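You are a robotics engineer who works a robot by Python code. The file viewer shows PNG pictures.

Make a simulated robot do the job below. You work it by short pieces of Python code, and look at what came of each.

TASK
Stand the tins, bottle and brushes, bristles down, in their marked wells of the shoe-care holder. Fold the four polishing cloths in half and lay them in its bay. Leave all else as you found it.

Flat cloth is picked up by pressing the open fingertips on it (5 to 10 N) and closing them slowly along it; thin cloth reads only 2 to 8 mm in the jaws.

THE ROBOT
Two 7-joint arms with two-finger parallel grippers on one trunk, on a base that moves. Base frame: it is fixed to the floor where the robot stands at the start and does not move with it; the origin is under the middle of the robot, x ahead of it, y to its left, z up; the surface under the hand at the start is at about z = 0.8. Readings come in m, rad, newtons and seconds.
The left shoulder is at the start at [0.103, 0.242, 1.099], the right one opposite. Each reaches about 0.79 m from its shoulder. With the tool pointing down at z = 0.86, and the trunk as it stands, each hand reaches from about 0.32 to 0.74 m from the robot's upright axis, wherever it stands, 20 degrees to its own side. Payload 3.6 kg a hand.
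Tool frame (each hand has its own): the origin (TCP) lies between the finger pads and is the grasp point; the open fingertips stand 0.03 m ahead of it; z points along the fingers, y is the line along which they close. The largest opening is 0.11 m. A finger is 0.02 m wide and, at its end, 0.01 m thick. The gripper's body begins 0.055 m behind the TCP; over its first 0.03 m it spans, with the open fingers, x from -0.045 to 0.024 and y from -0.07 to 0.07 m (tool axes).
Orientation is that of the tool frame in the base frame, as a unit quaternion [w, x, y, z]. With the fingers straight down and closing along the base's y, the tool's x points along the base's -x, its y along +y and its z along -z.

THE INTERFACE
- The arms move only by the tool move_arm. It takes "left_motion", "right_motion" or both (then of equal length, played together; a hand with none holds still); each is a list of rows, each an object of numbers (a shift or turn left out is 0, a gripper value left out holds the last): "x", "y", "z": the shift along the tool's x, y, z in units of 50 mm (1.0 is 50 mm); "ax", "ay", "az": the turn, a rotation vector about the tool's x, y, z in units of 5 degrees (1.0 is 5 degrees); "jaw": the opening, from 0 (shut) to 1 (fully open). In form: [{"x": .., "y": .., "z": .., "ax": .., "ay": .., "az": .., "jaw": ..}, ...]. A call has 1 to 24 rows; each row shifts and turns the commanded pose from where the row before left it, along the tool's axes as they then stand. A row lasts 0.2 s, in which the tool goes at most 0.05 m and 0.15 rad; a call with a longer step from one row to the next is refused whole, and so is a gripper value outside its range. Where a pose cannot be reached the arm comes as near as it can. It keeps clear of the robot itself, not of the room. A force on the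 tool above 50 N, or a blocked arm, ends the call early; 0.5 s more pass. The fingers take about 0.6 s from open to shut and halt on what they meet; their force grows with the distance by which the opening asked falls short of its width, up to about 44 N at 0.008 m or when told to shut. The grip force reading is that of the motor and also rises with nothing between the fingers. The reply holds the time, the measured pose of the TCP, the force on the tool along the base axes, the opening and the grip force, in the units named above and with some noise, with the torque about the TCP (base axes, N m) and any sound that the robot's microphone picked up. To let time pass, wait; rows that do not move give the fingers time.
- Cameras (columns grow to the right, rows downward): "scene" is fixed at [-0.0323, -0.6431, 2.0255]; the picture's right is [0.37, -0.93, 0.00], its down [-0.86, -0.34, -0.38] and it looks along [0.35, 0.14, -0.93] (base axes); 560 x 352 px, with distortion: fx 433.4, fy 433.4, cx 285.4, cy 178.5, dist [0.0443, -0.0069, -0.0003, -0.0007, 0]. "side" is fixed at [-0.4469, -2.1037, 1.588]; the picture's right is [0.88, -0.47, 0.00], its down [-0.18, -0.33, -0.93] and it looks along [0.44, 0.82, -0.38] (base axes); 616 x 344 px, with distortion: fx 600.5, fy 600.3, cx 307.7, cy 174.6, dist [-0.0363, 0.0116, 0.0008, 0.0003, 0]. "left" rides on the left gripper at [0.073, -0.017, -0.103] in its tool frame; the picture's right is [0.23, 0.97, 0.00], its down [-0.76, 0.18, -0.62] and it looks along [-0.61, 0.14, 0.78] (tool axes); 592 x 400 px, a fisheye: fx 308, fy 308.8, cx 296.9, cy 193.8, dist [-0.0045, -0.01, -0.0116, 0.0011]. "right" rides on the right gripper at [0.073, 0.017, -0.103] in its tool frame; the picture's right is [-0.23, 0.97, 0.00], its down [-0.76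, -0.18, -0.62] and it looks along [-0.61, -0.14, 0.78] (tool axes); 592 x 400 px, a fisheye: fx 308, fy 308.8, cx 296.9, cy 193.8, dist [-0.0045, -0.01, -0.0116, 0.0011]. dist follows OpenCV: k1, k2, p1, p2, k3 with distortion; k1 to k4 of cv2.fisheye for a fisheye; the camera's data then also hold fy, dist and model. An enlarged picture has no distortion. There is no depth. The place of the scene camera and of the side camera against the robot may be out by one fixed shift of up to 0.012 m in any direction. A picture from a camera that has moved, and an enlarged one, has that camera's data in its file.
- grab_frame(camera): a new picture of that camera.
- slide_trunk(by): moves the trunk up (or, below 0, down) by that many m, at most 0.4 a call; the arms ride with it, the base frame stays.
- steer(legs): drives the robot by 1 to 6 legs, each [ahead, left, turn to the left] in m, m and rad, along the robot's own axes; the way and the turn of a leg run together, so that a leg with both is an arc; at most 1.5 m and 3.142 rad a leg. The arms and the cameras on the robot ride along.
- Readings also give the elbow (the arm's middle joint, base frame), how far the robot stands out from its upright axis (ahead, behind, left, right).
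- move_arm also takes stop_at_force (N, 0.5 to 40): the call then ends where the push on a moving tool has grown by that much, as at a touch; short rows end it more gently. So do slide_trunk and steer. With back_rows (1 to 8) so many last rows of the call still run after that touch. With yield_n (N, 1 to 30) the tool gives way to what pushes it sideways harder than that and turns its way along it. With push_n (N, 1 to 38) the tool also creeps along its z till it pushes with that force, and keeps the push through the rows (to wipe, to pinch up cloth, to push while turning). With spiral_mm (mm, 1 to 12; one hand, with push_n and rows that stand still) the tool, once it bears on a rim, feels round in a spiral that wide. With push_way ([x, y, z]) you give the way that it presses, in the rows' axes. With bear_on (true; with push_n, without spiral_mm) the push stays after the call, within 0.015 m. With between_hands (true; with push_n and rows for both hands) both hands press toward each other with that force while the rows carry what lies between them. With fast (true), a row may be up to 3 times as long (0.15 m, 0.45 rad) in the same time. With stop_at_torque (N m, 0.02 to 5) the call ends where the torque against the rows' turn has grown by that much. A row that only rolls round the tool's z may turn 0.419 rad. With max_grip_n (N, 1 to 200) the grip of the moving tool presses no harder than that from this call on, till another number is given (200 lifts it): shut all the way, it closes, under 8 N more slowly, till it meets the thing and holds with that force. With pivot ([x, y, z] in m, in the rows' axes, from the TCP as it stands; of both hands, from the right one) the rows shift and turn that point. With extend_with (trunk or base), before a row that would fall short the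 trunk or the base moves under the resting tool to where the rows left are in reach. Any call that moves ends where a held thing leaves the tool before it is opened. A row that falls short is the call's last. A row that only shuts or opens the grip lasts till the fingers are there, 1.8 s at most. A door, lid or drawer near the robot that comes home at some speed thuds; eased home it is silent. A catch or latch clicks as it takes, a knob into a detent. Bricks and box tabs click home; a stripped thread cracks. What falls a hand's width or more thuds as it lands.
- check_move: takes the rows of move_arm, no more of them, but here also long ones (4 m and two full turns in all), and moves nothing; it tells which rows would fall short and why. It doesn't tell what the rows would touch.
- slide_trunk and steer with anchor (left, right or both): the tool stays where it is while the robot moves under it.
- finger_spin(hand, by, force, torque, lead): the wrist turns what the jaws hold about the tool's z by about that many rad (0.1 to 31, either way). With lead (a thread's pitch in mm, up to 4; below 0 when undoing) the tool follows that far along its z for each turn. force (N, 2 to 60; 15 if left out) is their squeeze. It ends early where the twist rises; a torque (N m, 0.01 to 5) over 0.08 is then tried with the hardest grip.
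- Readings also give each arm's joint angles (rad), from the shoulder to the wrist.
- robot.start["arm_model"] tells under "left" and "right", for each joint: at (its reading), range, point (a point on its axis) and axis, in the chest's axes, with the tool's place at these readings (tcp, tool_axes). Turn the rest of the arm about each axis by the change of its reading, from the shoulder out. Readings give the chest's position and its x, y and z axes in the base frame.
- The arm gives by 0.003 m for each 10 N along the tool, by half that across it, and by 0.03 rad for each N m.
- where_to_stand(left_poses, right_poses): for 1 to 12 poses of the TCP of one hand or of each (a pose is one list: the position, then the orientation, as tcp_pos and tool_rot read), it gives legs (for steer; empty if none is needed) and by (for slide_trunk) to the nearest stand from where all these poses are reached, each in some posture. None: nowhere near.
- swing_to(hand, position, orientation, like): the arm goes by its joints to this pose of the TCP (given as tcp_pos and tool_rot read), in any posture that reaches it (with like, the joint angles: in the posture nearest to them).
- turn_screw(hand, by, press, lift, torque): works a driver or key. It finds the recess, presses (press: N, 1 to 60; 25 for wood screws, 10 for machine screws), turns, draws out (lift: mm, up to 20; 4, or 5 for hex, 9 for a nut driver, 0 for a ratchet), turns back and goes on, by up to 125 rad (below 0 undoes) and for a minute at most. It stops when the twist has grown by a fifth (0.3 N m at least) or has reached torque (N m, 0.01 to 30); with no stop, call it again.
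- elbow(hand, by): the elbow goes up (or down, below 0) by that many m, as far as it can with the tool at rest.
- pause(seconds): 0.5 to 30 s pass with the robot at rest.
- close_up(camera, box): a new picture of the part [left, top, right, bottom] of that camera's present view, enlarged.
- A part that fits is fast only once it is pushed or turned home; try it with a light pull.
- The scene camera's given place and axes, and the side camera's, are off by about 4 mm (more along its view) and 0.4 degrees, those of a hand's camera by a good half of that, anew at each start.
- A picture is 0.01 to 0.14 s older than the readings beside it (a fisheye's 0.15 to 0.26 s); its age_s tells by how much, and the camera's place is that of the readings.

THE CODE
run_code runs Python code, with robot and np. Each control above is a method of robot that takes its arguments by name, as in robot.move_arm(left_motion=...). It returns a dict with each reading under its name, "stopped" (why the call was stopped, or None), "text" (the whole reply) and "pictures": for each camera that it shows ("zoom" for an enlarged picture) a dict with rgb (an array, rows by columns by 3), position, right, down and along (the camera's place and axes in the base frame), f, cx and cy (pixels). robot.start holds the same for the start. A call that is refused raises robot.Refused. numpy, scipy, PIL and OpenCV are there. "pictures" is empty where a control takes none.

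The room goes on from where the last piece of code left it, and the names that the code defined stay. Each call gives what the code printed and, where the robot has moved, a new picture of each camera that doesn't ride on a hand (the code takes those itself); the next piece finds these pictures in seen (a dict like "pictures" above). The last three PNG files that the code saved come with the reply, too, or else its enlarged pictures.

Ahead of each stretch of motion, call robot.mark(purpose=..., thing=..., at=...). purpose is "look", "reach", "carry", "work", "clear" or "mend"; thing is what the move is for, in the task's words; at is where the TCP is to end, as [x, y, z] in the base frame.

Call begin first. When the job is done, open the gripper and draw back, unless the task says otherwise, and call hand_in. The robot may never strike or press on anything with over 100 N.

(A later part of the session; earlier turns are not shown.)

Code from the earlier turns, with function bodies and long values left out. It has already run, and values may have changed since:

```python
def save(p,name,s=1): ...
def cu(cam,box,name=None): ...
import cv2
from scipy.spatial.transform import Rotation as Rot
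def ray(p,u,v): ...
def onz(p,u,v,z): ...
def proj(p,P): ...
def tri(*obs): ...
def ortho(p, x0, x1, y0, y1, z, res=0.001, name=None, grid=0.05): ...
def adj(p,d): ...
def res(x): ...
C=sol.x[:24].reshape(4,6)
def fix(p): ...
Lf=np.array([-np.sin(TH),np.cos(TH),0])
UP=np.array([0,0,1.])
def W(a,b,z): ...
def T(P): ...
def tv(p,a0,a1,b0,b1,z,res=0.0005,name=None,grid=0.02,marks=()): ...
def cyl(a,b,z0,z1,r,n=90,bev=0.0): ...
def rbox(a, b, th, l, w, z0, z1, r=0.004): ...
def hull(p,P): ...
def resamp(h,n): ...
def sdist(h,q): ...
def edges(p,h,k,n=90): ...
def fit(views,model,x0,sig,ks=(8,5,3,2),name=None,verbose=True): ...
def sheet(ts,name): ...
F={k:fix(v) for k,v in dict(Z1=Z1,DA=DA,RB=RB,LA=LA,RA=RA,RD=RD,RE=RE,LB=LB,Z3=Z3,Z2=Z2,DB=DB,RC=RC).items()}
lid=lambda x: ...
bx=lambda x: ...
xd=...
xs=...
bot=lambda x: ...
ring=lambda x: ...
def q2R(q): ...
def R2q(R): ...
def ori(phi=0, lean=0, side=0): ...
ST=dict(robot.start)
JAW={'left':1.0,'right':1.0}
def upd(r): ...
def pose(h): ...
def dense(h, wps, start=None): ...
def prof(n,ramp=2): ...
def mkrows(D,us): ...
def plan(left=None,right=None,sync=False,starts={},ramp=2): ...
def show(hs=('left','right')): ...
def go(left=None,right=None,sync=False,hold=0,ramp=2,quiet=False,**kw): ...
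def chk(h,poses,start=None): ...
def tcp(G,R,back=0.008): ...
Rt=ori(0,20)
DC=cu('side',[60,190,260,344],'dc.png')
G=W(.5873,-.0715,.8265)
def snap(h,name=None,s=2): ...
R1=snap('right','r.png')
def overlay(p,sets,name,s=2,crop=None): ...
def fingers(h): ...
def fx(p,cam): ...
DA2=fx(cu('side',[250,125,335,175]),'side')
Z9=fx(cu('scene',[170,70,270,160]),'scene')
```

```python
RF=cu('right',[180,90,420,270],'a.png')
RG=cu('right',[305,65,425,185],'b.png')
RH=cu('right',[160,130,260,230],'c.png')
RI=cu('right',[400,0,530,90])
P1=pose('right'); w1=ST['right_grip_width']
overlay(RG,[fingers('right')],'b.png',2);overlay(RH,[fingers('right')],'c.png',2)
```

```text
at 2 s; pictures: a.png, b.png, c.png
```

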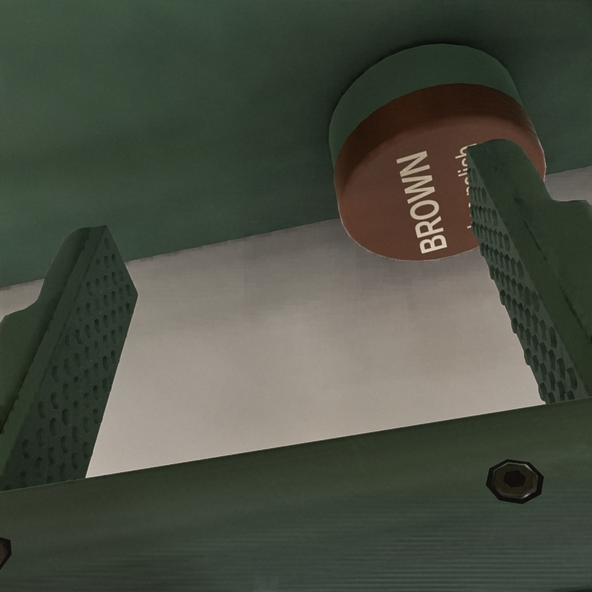

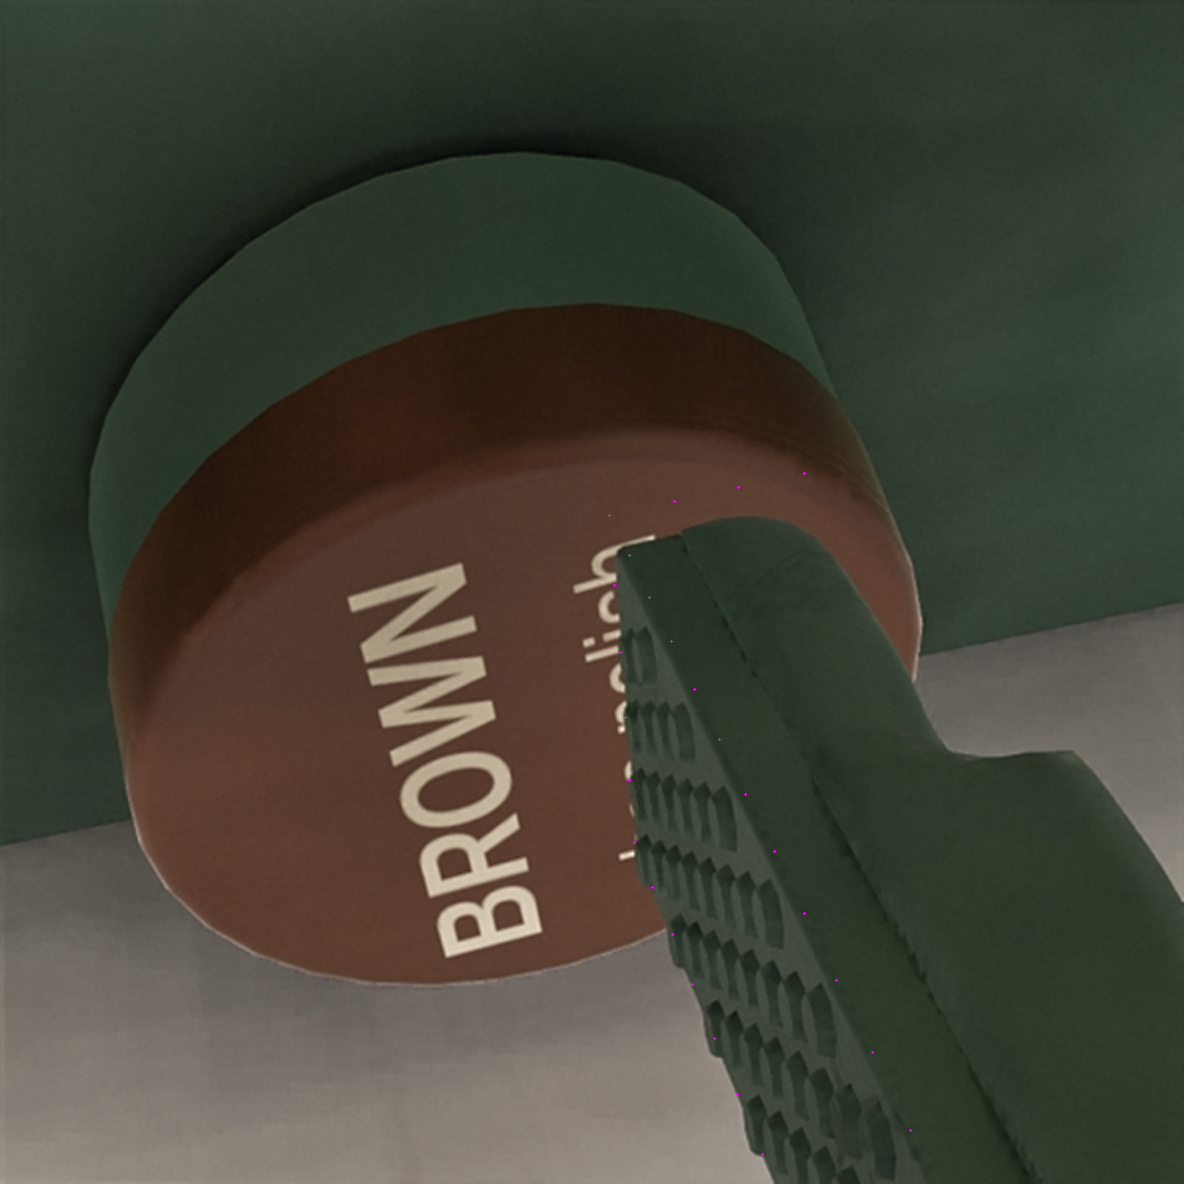

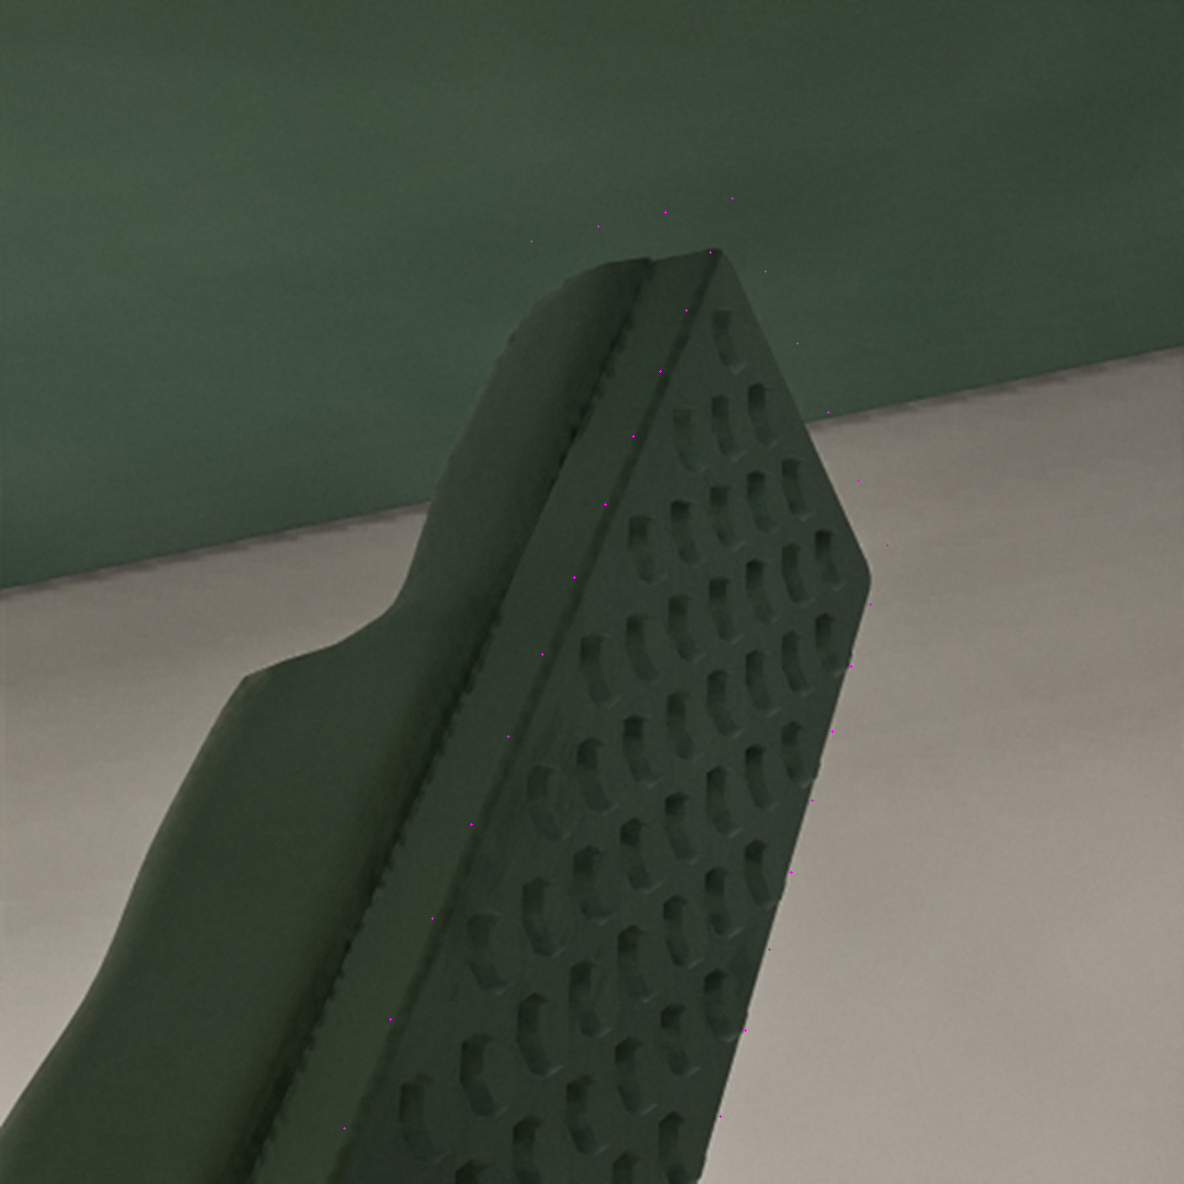

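```python
def tinm(x,r=0.027): return np.vstack([cyl(x[0],x[1],x[2]-0.013,x[2],r,bev=0.0015),cyl(x[0],x[1],x[2]-0.031,x[2]-0.02,r-0.0005)])
def lidm(x,r=0.027): return cyl(x[0],x[1],x[2]-0.013,x[2],r,bev=0.0015)
ts=[]
x,t=fit([RG],tinm,[0.613,-0.037,0.831],[.01,.01,.005],ks=(25,15,8,4));ts.append(t)
x,t=fit([RG],lidm,x,[.01,.01,.005],ks=(15,8,4));ts.append(t)
x,t=fit([RI],lidm,[0.556,0.028,0.831],[.01,.01,.005],ks=(25,15,8,4));ts.append(t)
x,t=fit([DA2],lidm,[0.558,0.033,0.831],[.01,.01,.0005],ks=(8,4,2));ts.append(t)
x,t=fit([DA2],lidm,[0.616,-0.03,0.831],[.01,.01,.0005],ks=(8,4,2));ts.append(t)
x,t=fit([F['DA']],lidm,[0.558,0.033,0.831],[.01,.01,.0005],ks=(8,4,2));ts.append(t)
sheet([np.hstack(ts[:3]),np.hstack(ts[3:])],'a.png')
```

```text
[ 0.6195 -0.035   0.8316] med 1.12 n 82
[ 0.6194 -0.0349  0.8318] med 0.76 n 84
[0.5575 0.0276 0.8317] med 0.7 n 93
[ 0.5476 -0.0411  0.8575] med 0.33 n 93
[ 0.6207 -0.0313  0.831 ] med 0.49 n 74
[ 0.5479 -0.0395  0.8569] med 0.34 n 93
at 2 s; pictures: a.png
```

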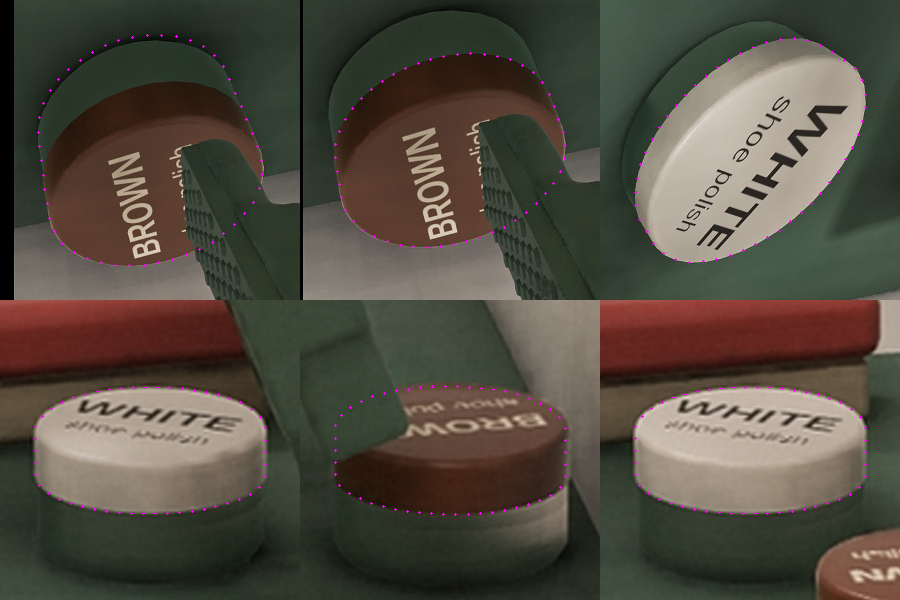

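```python
G=W(.6192,-.035,.8265)
robot.mark(purpose='reach',thing='brown tin',at=tcp(G,Rt).tolist())
go(right=[dict(p=tcp(G+UP*0.03,Rt),R=Rt,r=0.012,v=.7),dict(p=tcp(G,Rt),v=.4)])
def grip(hs,jaw=0.0,n=20,rows=1,**kw):
    if isinstance(hs,str): hs=[hs]
    r=upd(robot.move_arm(**{h+'_motion':[{'jaw':jaw} for _ in range(rows)] for h in hs},max_grip_n=n,**kw))
    for h in hs: JAW[h]=jaw
    print('t',r['time_s'],r['stopped']); show(hs); return r
R2=snap('right')
overlay(R2,[cyl(.6195,-.035,.8187,.8317,.027,40),fingers('right')],'a.png',3,(130,40,500,290))
```

```text
rows 5 t 3.7 ["right joints allow a turn about the tool's z of: [1.047, -4.887]"]
right tcp [ 0.6121 -0.0351  0.8473] tip [ 0.6224 -0.0351  0.8191] w 0.0765 gf 0.0 F [ 0.4  0.1 -0.1] elb [ 0.459 -0.311  1.025]
at 4 s; pictures: scene, side, a.png
```

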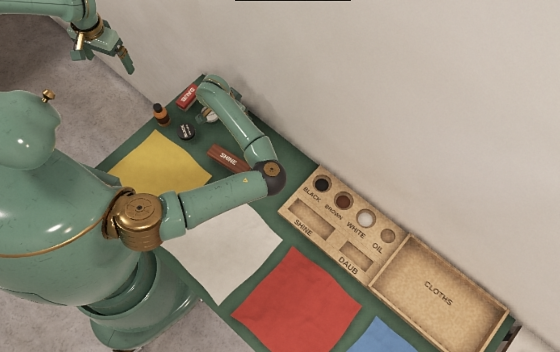

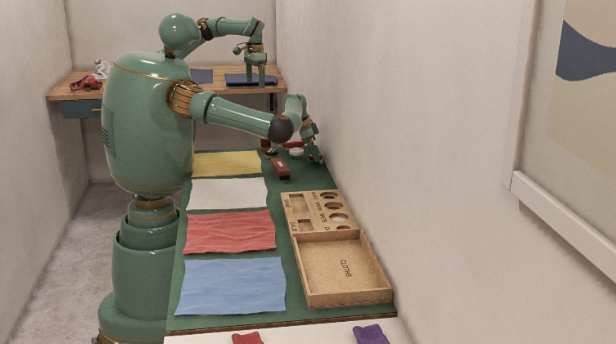

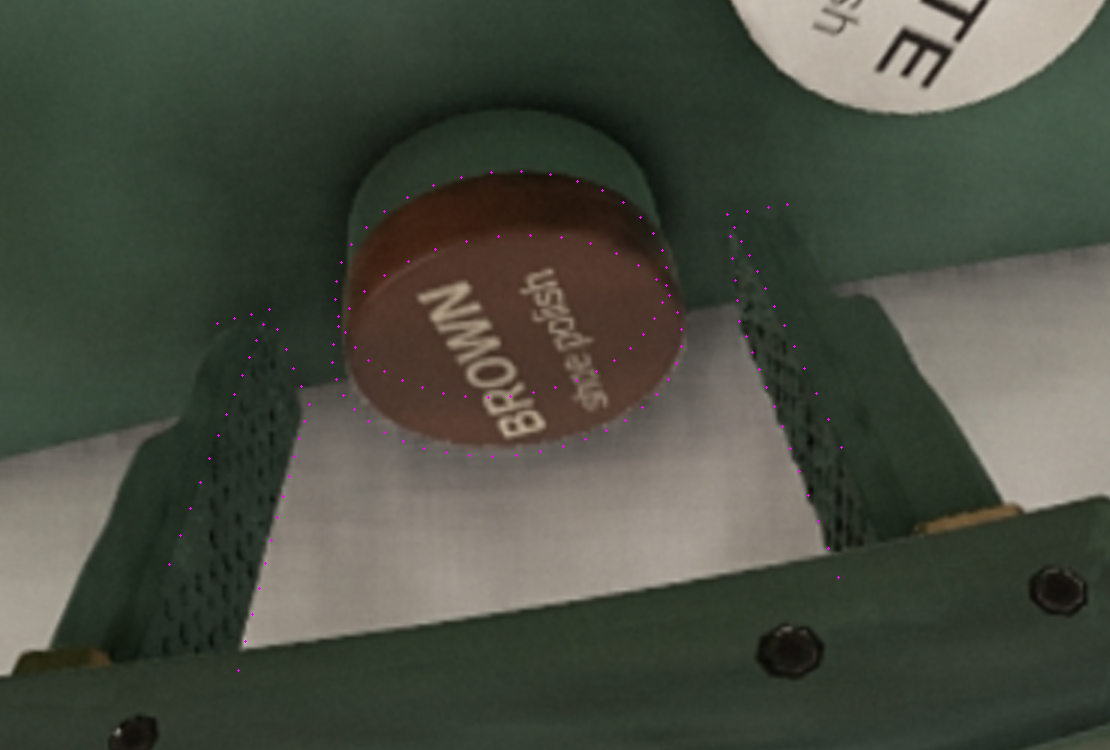

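```python
grip('right',n=20)
print(ST['text'][-400:])
HB=cu('right',[230,60,380,210])
xh,t=fit([HB],lidm,[0.6195,-0.035,0.8317],[.01,.01,.005],ks=(15,8,4),name='a.png')
p,R=pose('right'); OFF=R.inv().apply(W(*xh)-p); print('top centre in tool',OFF)
if 0.045<ST['right_grip_width']<0.06:
    tgt=W(.6107,-.465,.8177+.03+.025)-Rt.apply(OFF)
    robot.mark(purpose='carry',thing='brown tin',at=(tgt-UP*.037).tolist())
    go(right=[dict(p=p+W(-.005,0,.065),R=Rt,v=.7),dict(p=tgt+W(0,.05,.025)),dict(p=tgt,v=.7)])
    R3=snap('right','r.png')
```

```text
t 5.3 None
right tcp [ 0.6124 -0.0354  0.8474] tip [ 0.6226 -0.0354  0.8192] w 0.0537 gf 17.2 F [-0.1  0.2 -0.1] elb [ 0.459 -0.311  1.025]
 0.806, -1.353, 1.852, 1.583, -1.852, 1.944]
right_elbow: [0.328, -0.4471, 1.0249]
right joints allow a turn about the tool's z of: [1.047, -4.887]
trunk travel left (down, up): [-0.216, 0.547]
robot x, y, heading: [-0.0007, -0.0016, -0.0]
stands out: [0.6, 0.27, 0.4, 0.52]
chest position: [0.0845, -0.0001, 1.1032]
chest axes: [[0.9725, 0.0, -0.2331], [0.0, 1.0, 0.0001], [0.2331, -0.0001, 0.9725]]
[ 0.6213 -0.0357  0.8305] med 0.89 n 91
top centre in tool [-0.0026 -0.0003  0.0189]
rows 14 t 9.2 ["right joints allow a turn about the tool's z of: [2.443, -3.491]"]
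right tcp [ 0.6008 -0.4643  0.8907] tip [ 0.6111 -0.4645  0.8626] w 0.0537 gf 17.1 F [-0.1 -0.  -0.3] elb [ 0.251 -0.497  1.121]
at 9 s; pictures: scene, side, a.png, r.png
```

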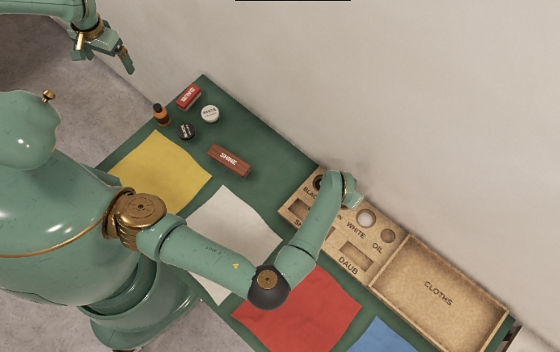

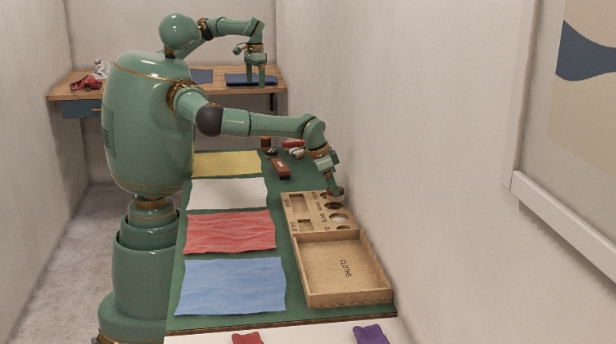

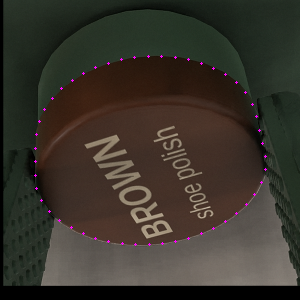

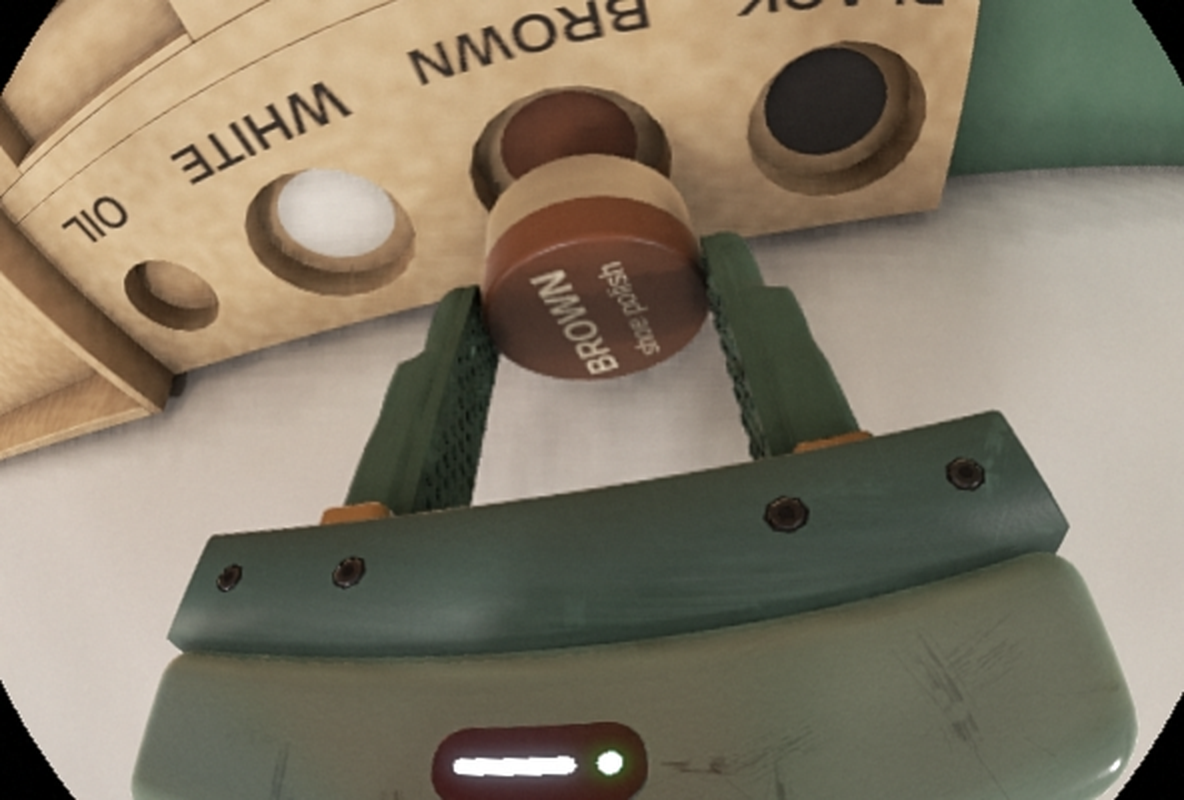

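```python
WB={'black':(.6108,-.3829,.0293),'brown':(.6107,-.465,.0293),'white':(.6105,-.5472,.0293),'oil':(.6105,-.6253,.0213)}
def box_of(p,P,m=1.25):
    uv=proj(p,P); c=(uv.max(0)+uv.min(0))/2; w=max((uv.max(0)-uv.min(0)).max()*m/2,50)
    H,Wd=p['rgb'].shape[:2]
    return [int(max(0,c[0]-w)),int(max(0,c[1]-w)),int(min(Wd,c[0]+w)),int(min(H,c[1]+w))]
def wellfit(h,full,k,d=(0,0,0),ks=(25,15,8,4)):
    a,b,r=WB[k]; m=lambda x:cyl(x[0],x[1],x[2],x[2],r); x0=np.array([a,b,.8177])+d
    z=cu(h,box_of(full,m(x0),1.4)); print(k,end=' ')
    x,t=fit([z],m,x0,[.01,.01,.005],ks=ks); print('   d',(x-[a,b,.8177]).round(4)); return x,t
ts=[];xs_={}
for k in ('black','white','oil'):
    xs_[k],t=wellfit('right',R3,k,(0,-.003,0));ts.append(t)
xs_['brown'],t=wellfit('right',R3,'brown',(xs_['black']+xs_['white'])/2-[.6107,-.465,.8177],ks=(8,4));ts.append(t)
HB=cu('right',[230,60,380,210]); p,R=pose('right')
xh,t=fit([HB],lidm,T(p+R.apply(OFF)),[.01,.01,.005],ks=(15,8,4));ts.append(t)
xh2,t=fit([HB],lambda x:np.vstack([lidm(x),cyl(x[0],x[1],x[2]-x[3],x[2]-.02,x[4])]),np.r_[xh,.03,.0265],[.0005,.0005,.0005,.003,.002],ks=(15,8,4));ts.append(t)
sheet([np.hstack(ts[:3]),np.hstack(ts[3:])],'a.png')
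```

```text
black [ 0.6098 -0.3857  0.8166] med 0.73 n 91
   d [-0.001  -0.0028 -0.0011]
white [ 0.6077 -0.5498  0.8191] med 0.84 n 92
   d [-0.0028 -0.0026  0.0014]
oil [ 0.6063 -0.6263  0.8208] med 0.71 n 93
   d [-0.0042 -0.001   0.0031]
brown [ 0.608  -0.4677  0.8192] med 0.73 n 69
   d [-0.0027 -0.0027  0.0015]
[ 0.6095 -0.4646  0.8743] med 1.01 n 92
[ 0.6098 -0.4648  0.8742  0.0288  0.0266] med 0.82 n 94
at 9 s; pictures: a.png
```

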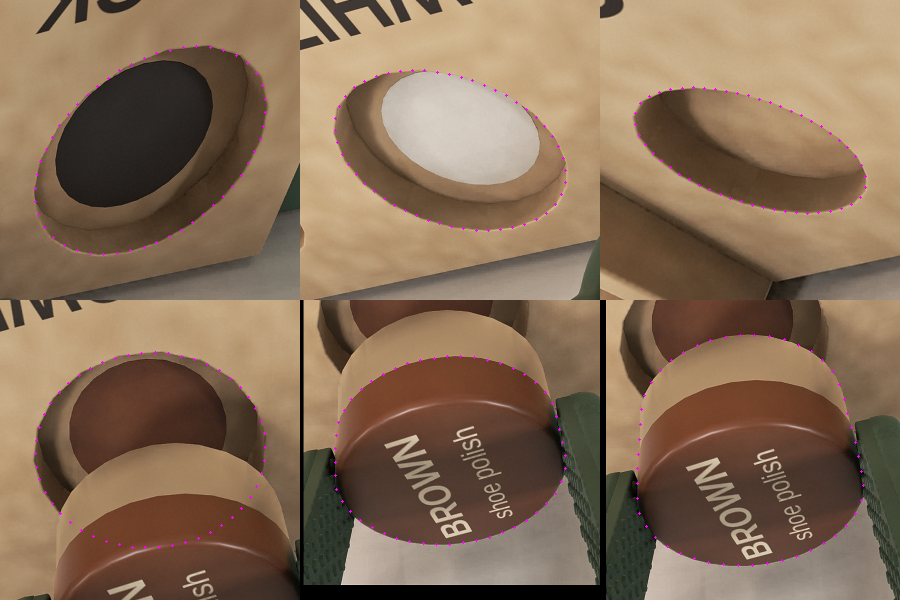

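```python
p,R=pose('right'); d=W(-.0012,-.003,0)
robot.mark(purpose='carry',thing='brown tin',at=(p+d-UP*.039).tolist())
go(right=[dict(p=p+d-UP*.015,R=Rt,v=.3,r=.005),dict(p=p+d-UP*.043,v=.25)],stop_at_force=5)
print('dz',pose('right')[0][2]-p[2])
R4=snap('right','r.png')
```

```text
STOPPED stopped in row 5 (right hand): the force on the tool changed by as much as was asked; the commanded pose now lies on the row's line, as far along as the tool got
rows 6 t 11.2 ["right joints allow a turn about the tool's z of: [2.443, -3.491]", "stopped in row 5 (right hand): the force on the tool changed by as much as was asked; the commanded pose now lies on the row's line, as far along as the tool got"]
right tcp [ 0.5978 -0.4674  0.8646] tip [ 0.608  -0.4674  0.8364] w 0.0537 gf 17.3 F [-4.   0.2  1. ] elb [ 0.255 -0.496  1.119]
dz -0.026100000000000012
at 11 s; pictures: scene, side, r.png
```

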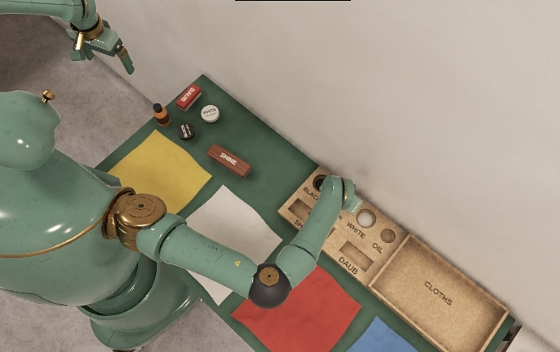

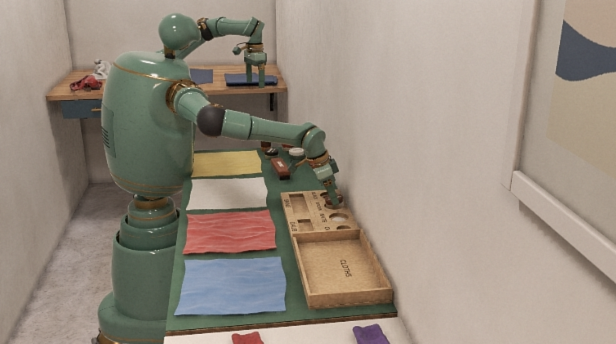

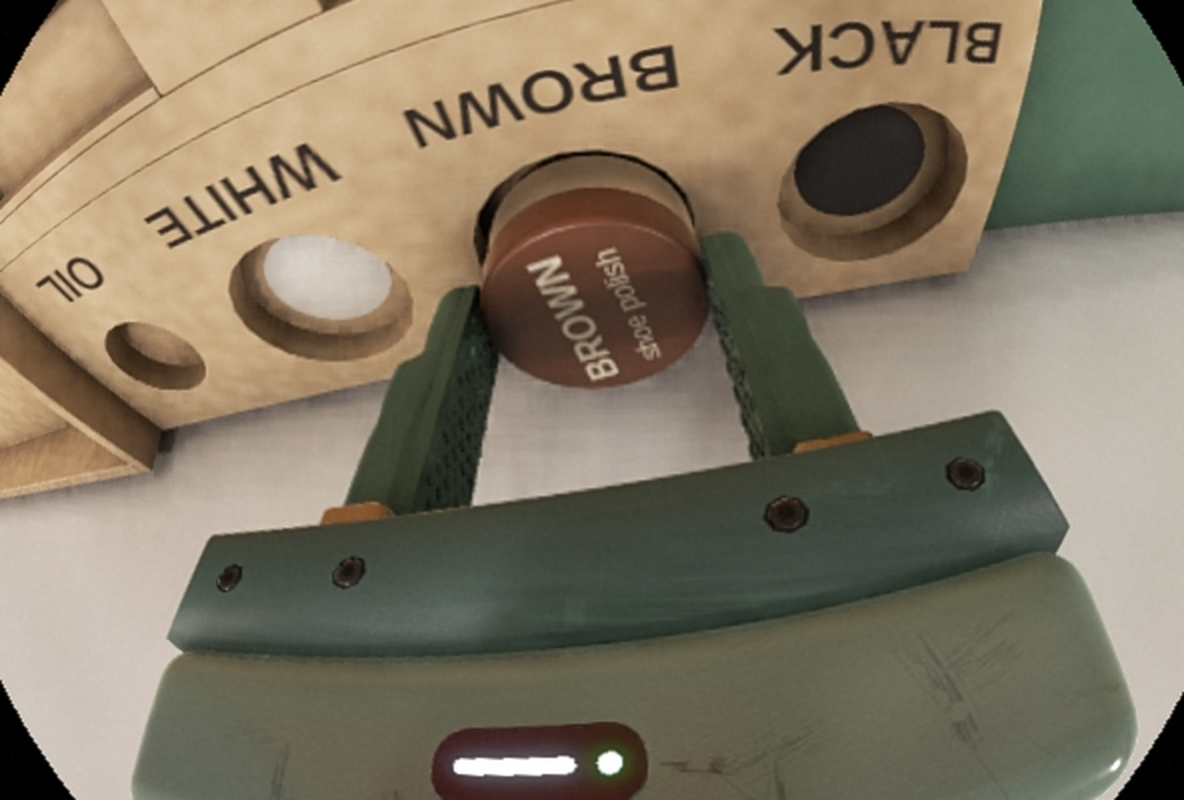

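```python
def tin6(x,h=0.029,part='all'):
    P=np.vstack([cyl(0,0,-0.013,0,.027,bev=0.0015)]+([cyl(0,0,-h,-0.02,.0265)] if part=='all' else []))
    return Rot.from_rotvec(Lf*x[3]).apply(P)+W(*x[:3])   # x[3]>0: top leans toward the wall
ts=[]
for k in ('black','white'):
    xs_[k],t=wellfit('right',R4,k,(-.002,-.003,0));ts.append(t)
xs_['brown'],t=wellfit('right',R4,'brown',(xs_['black']+xs_['white'])/2-[.6107,-.465,.8177],ks=(6,4));ts.append(t)
HC=cu('right',[225,60,375,210]); p,R=pose('right')
x1,t=fit([HC],lambda x:tin6(x,part='lid'),np.r_[T(p+R.apply(OFF)),-.1],[.01,.01,.005,.2],ks=(20,12,8,4));ts.append(t)
x2,t=fit([HB],lambda x:tin6(x,part='lid'),np.r_[xh,0],[.01,.01,.005,.2],ks=(20,12,8,4));ts.append(t)
sheet([np.hstack(ts[:3]),np.hstack(ts[3:])],'a.png')
save(HC,'b.png',1.6)
DD=fx(cu('side',[310,170,370,225]),'side')
overlay(DD,[cyl(.6107,-.465,.8177,.8177,.0293,40)],'c.png',2)
```

```text
black [ 0.6094 -0.3868  0.8169] med 0.73 n 92
   d [-0.0014 -0.0039 -0.0008]
white [ 0.6068 -0.5506  0.8198] med 0.97 n 93
   d [-0.0037 -0.0034  0.0021]
brown [ 0.6073 -0.4688  0.8195] med 0.82 n 63
   d [-0.0034 -0.0038  0.0018]
[ 0.6042 -0.4675  0.8486 -0.1376] med 0.45 n 88
[ 0.6093 -0.4645  0.8745  0.0036] med 0.92 n 90
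at 11 s; pictures: a.png, b.png, c.png
```

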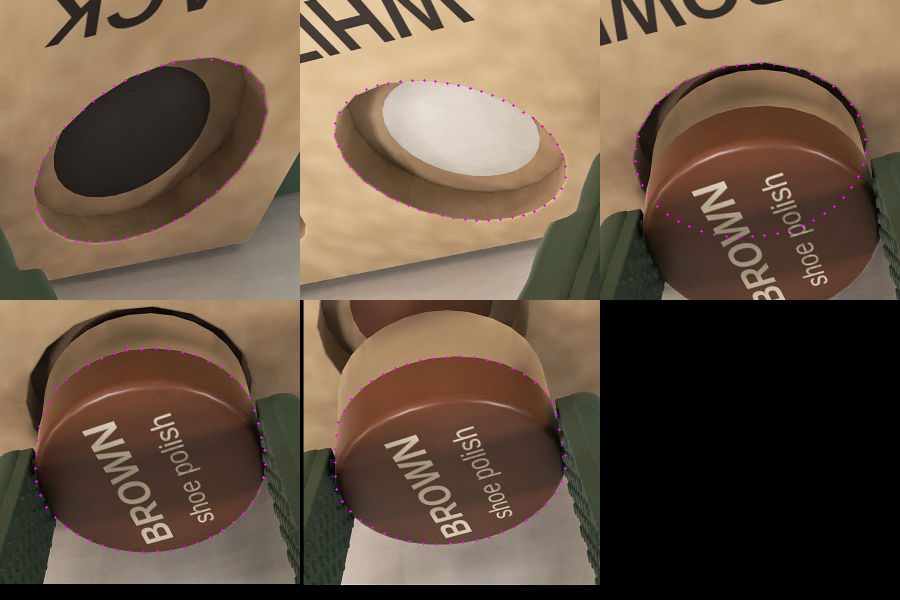

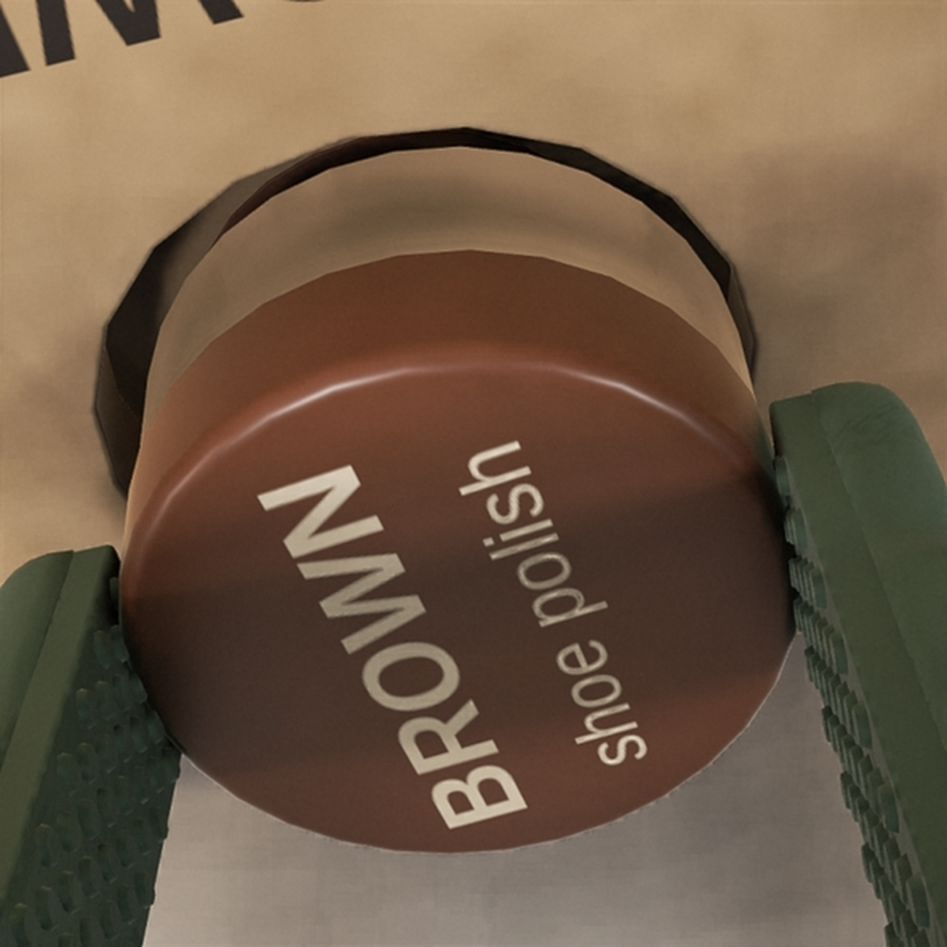

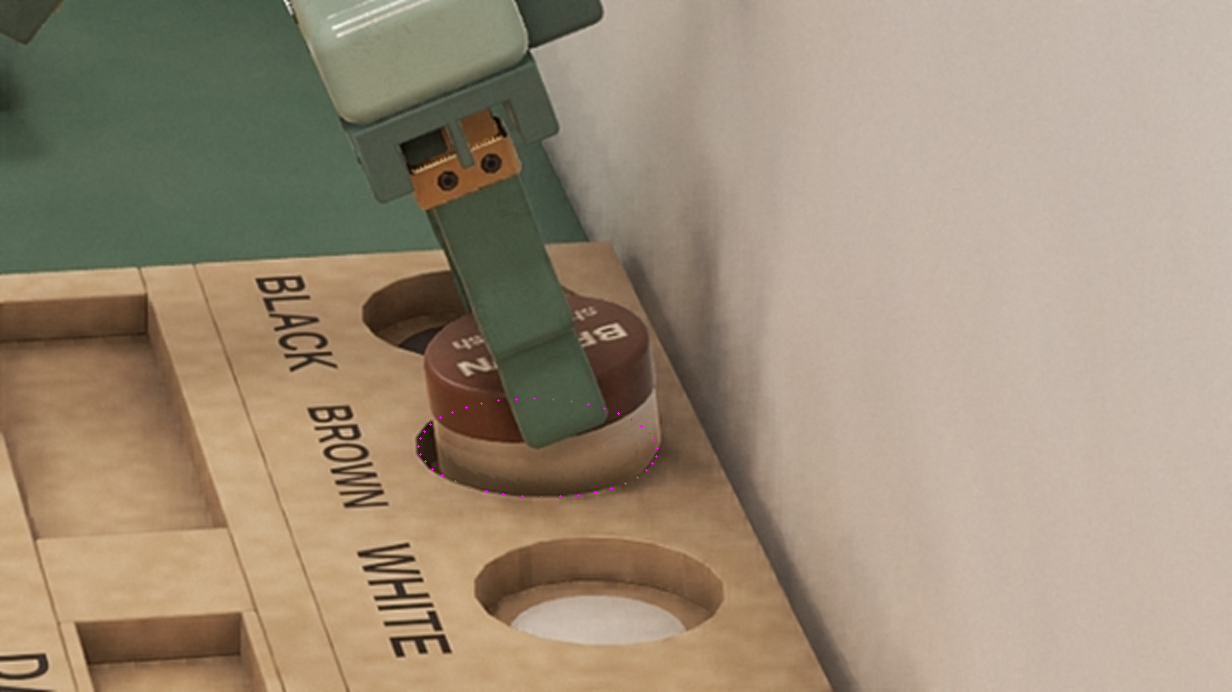

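```python
p,R=pose('right'); top=W(*x1[:3]); Rn=ori(0,13.5); o=R.inv().apply(top-p)
q=top+W(0.0,-.0013,0)-Rn.apply(o)
robot.mark(purpose='mend',thing='brown tin',at=(q-UP*.013).tolist())
go(right=[dict(p=q+UP*.001,R=Rn,v=.4,r=0),dict(p=q-UP*.017,v=.2)],stop_at_force=6)
print('dz',pose('right')[0][2]-q[2])
DD=fx(cu('side',[310,170,370,225]),'side')
overlay(DD,[cyl(.6107,-.465,.8177,.8177,.0293,40)],'c.png',2)
HC=cu('right',[225,60,375,210],'b.png')
```

```text
STOPPED stopped in row 6 (right hand): the force on the tool changed by as much as was asked; the commanded pose now lies on the row's line, as far along as the tool got
rows 6 t 13.1 ["right joints allow a turn about the tool's z of: [2.443, -3.491]", "stopped in row 6 (right hand): the force on the tool changed by as much as was asked; the commanded pose now lies on the row's line, as far along as the tool got"]
right tcp [ 0.6014 -0.4685  0.8583] tip [ 0.6085 -0.4685  0.8291] w 0.0537 gf 16.4 F [ 0.   0.  -0.6] elb [ 0.276 -0.491  1.11 ]
dz -0.0068994635992400966
at 13 s; pictures: scene, side, c.png, b.png
```

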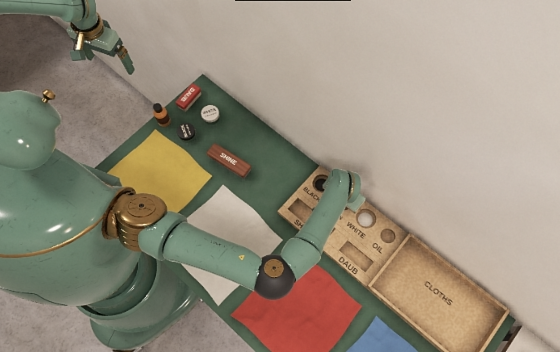

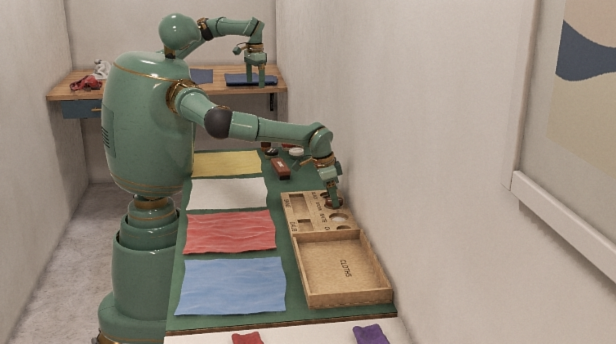

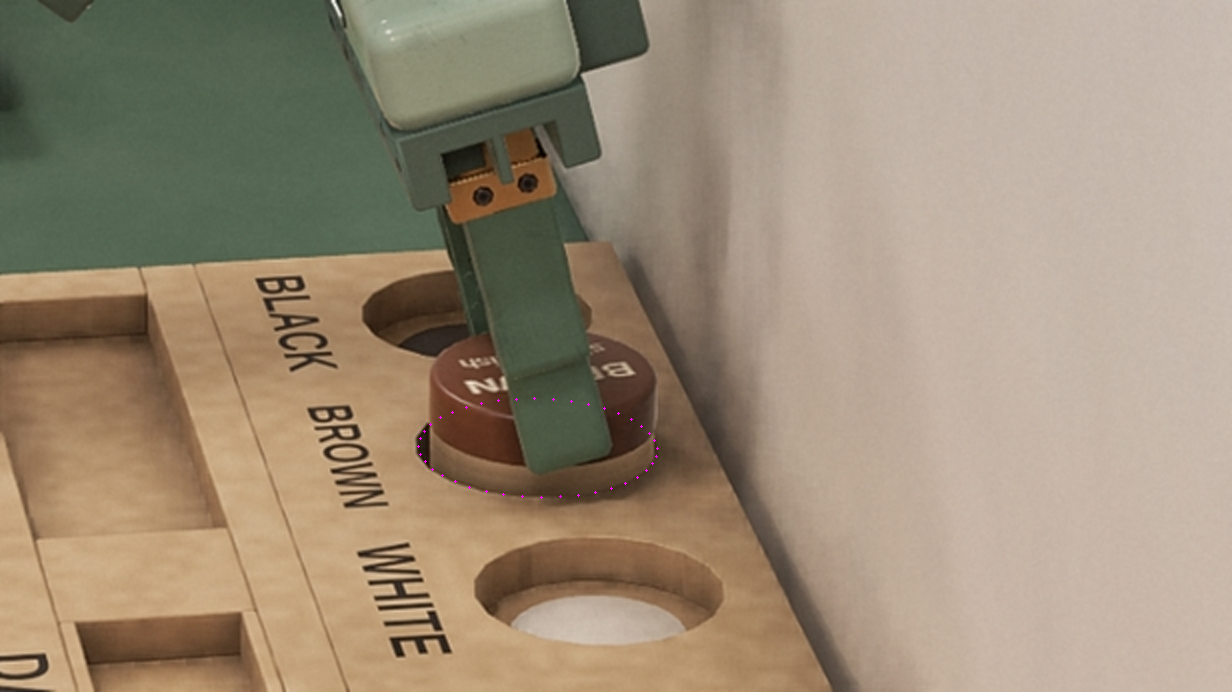

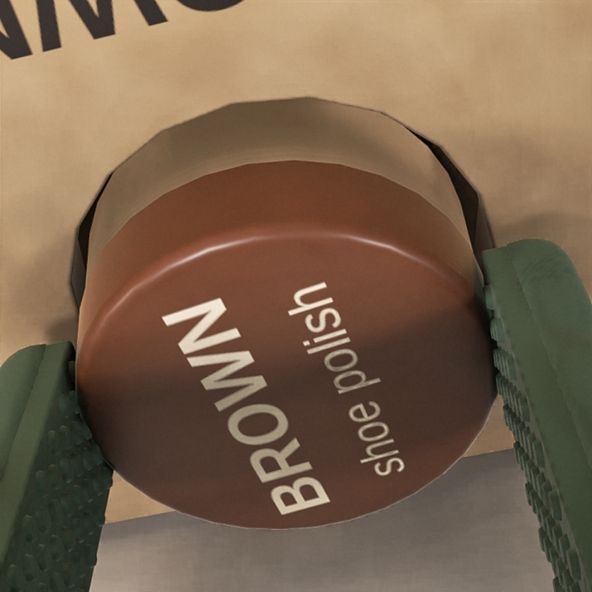

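```python
p,R=pose('right')
robot.mark(purpose='carry',thing='brown tin',at=(p-UP*.004).tolist())
go(right=[dict(p=p+W(-.001,0,-.008),R=Rn,v=.15)],stop_at_force=5)
print('dz',pose('right')[0][2]-p[2])
DD=fx(cu('side',[310,170,370,225]),'side')
overlay(DD,[cyl(.6107,-.465,.8177,.8177,.0293,40)],'c.png',1)
Z10=fx(cu('scene',[145,75,265,185]),'scene')
overlay(Z10,[cyl(.5579,.0334,.831,.831,.027,40),cyl(.4633,.0444,.831,.831,.027,40),cyl(.4484,.1348,.891,.891,.011,20),bx(xd)[::5],bx(xs)[::5]],'b.png',2)
```

```text
STOPPED stopped in row 3 (right hand): the force on the tool changed by as much as was asked; the commanded pose now lies on the row's line, as far along as the tool got
rows 3 t 14.1 ["right joints allow a turn about the tool's z of: [2.443, -3.491]", "stopped in row 3 (right hand): the force on the tool changed by as much as was asked; the commanded pose now lies on the row's line, as far along as the tool got"]
right tcp [ 0.6013 -0.4686  0.8583] tip [ 0.6085 -0.4686  0.8292] w 0.0537 gf 17.0 F [-0.2 -0.2 -0.5] elb [ 0.275 -0.491  1.11 ]
dz 0.0
at 14 s; pictures: scene, side, c.png, b.png
```

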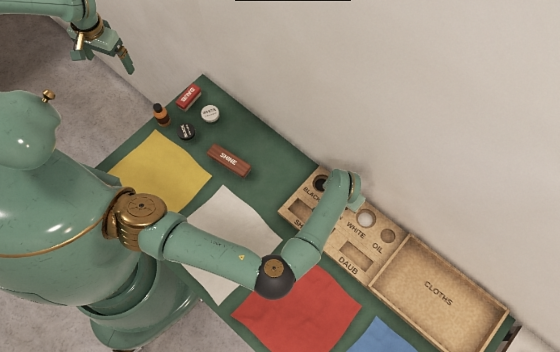

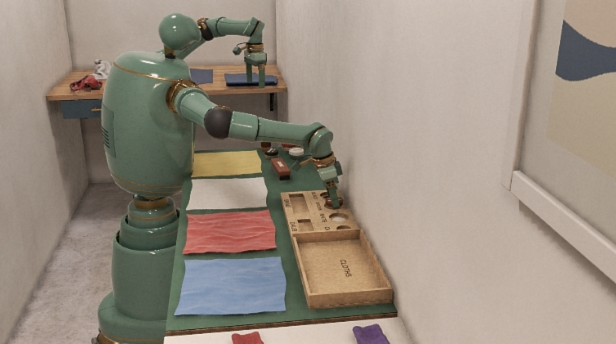

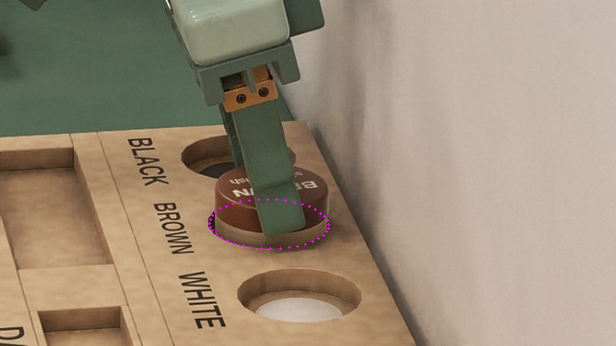

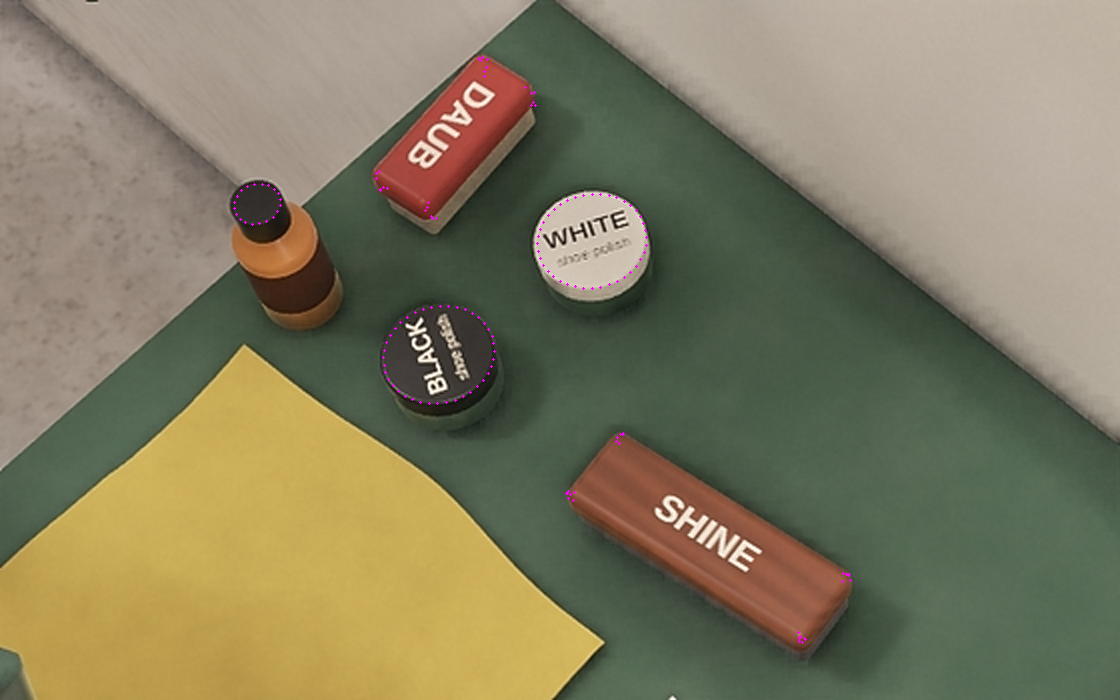

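```python
def release(h,jaw):
    r=upd(robot.move_arm(**{h+'_motion':[{'jaw':jaw}]})); JAW[h]=jaw; return r
p,R=pose('right')
robot.mark(purpose='clear',thing='brown tin',at=(p+UP*.05).tolist())
release('right',0.68)
G=W(.5575,.0276,.8265)
robot.mark(purpose='reach',thing='white tin',at=tcp(G,Rt).tolist())
go(right=[dict(p=p+W(-.004,0,.06),R=Rn,v=.7),dict(p=tcp(G+W(0,-.05,.06),Rt),R=Rt),dict(p=tcp(G+UP*.03,Rt),v=.7)])
def tinfit(h,x0,ks=(30,18,8,4),name='a.png'):
    full=snap(h); z=cu(h,box_of(full,tinm(x0),1.4))
    x,t=fit([z],lidm,x0,[.01,.01,.003],ks=ks,name=name); return x,full
xw2,R5=tinfit('right',[.5575,.0276,.8315])
save(R5,'r.png')
DD=fx(cu('side',[310,170,370,225]),'side')
overlay(DD,[cyl(.6107,-.465,.8177,.8177,.0293,40)],'c.png',1.5)
```

```text
rows 15 t 18.7 ["right joints allow a turn about the tool's z of: [0.698, -5.411]"]
right tcp [0.5498 0.0268 0.8769] tip [0.56   0.0267 0.8487] w 0.0745 gf 0.0 F [ 0.1 -0.2  0. ] elb [ 0.477 -0.261  1.032]
[0.5572 0.0297 0.8321] med 0.65 n 93
at 19 s; pictures: scene, side, a.png, r.png, c.png
```

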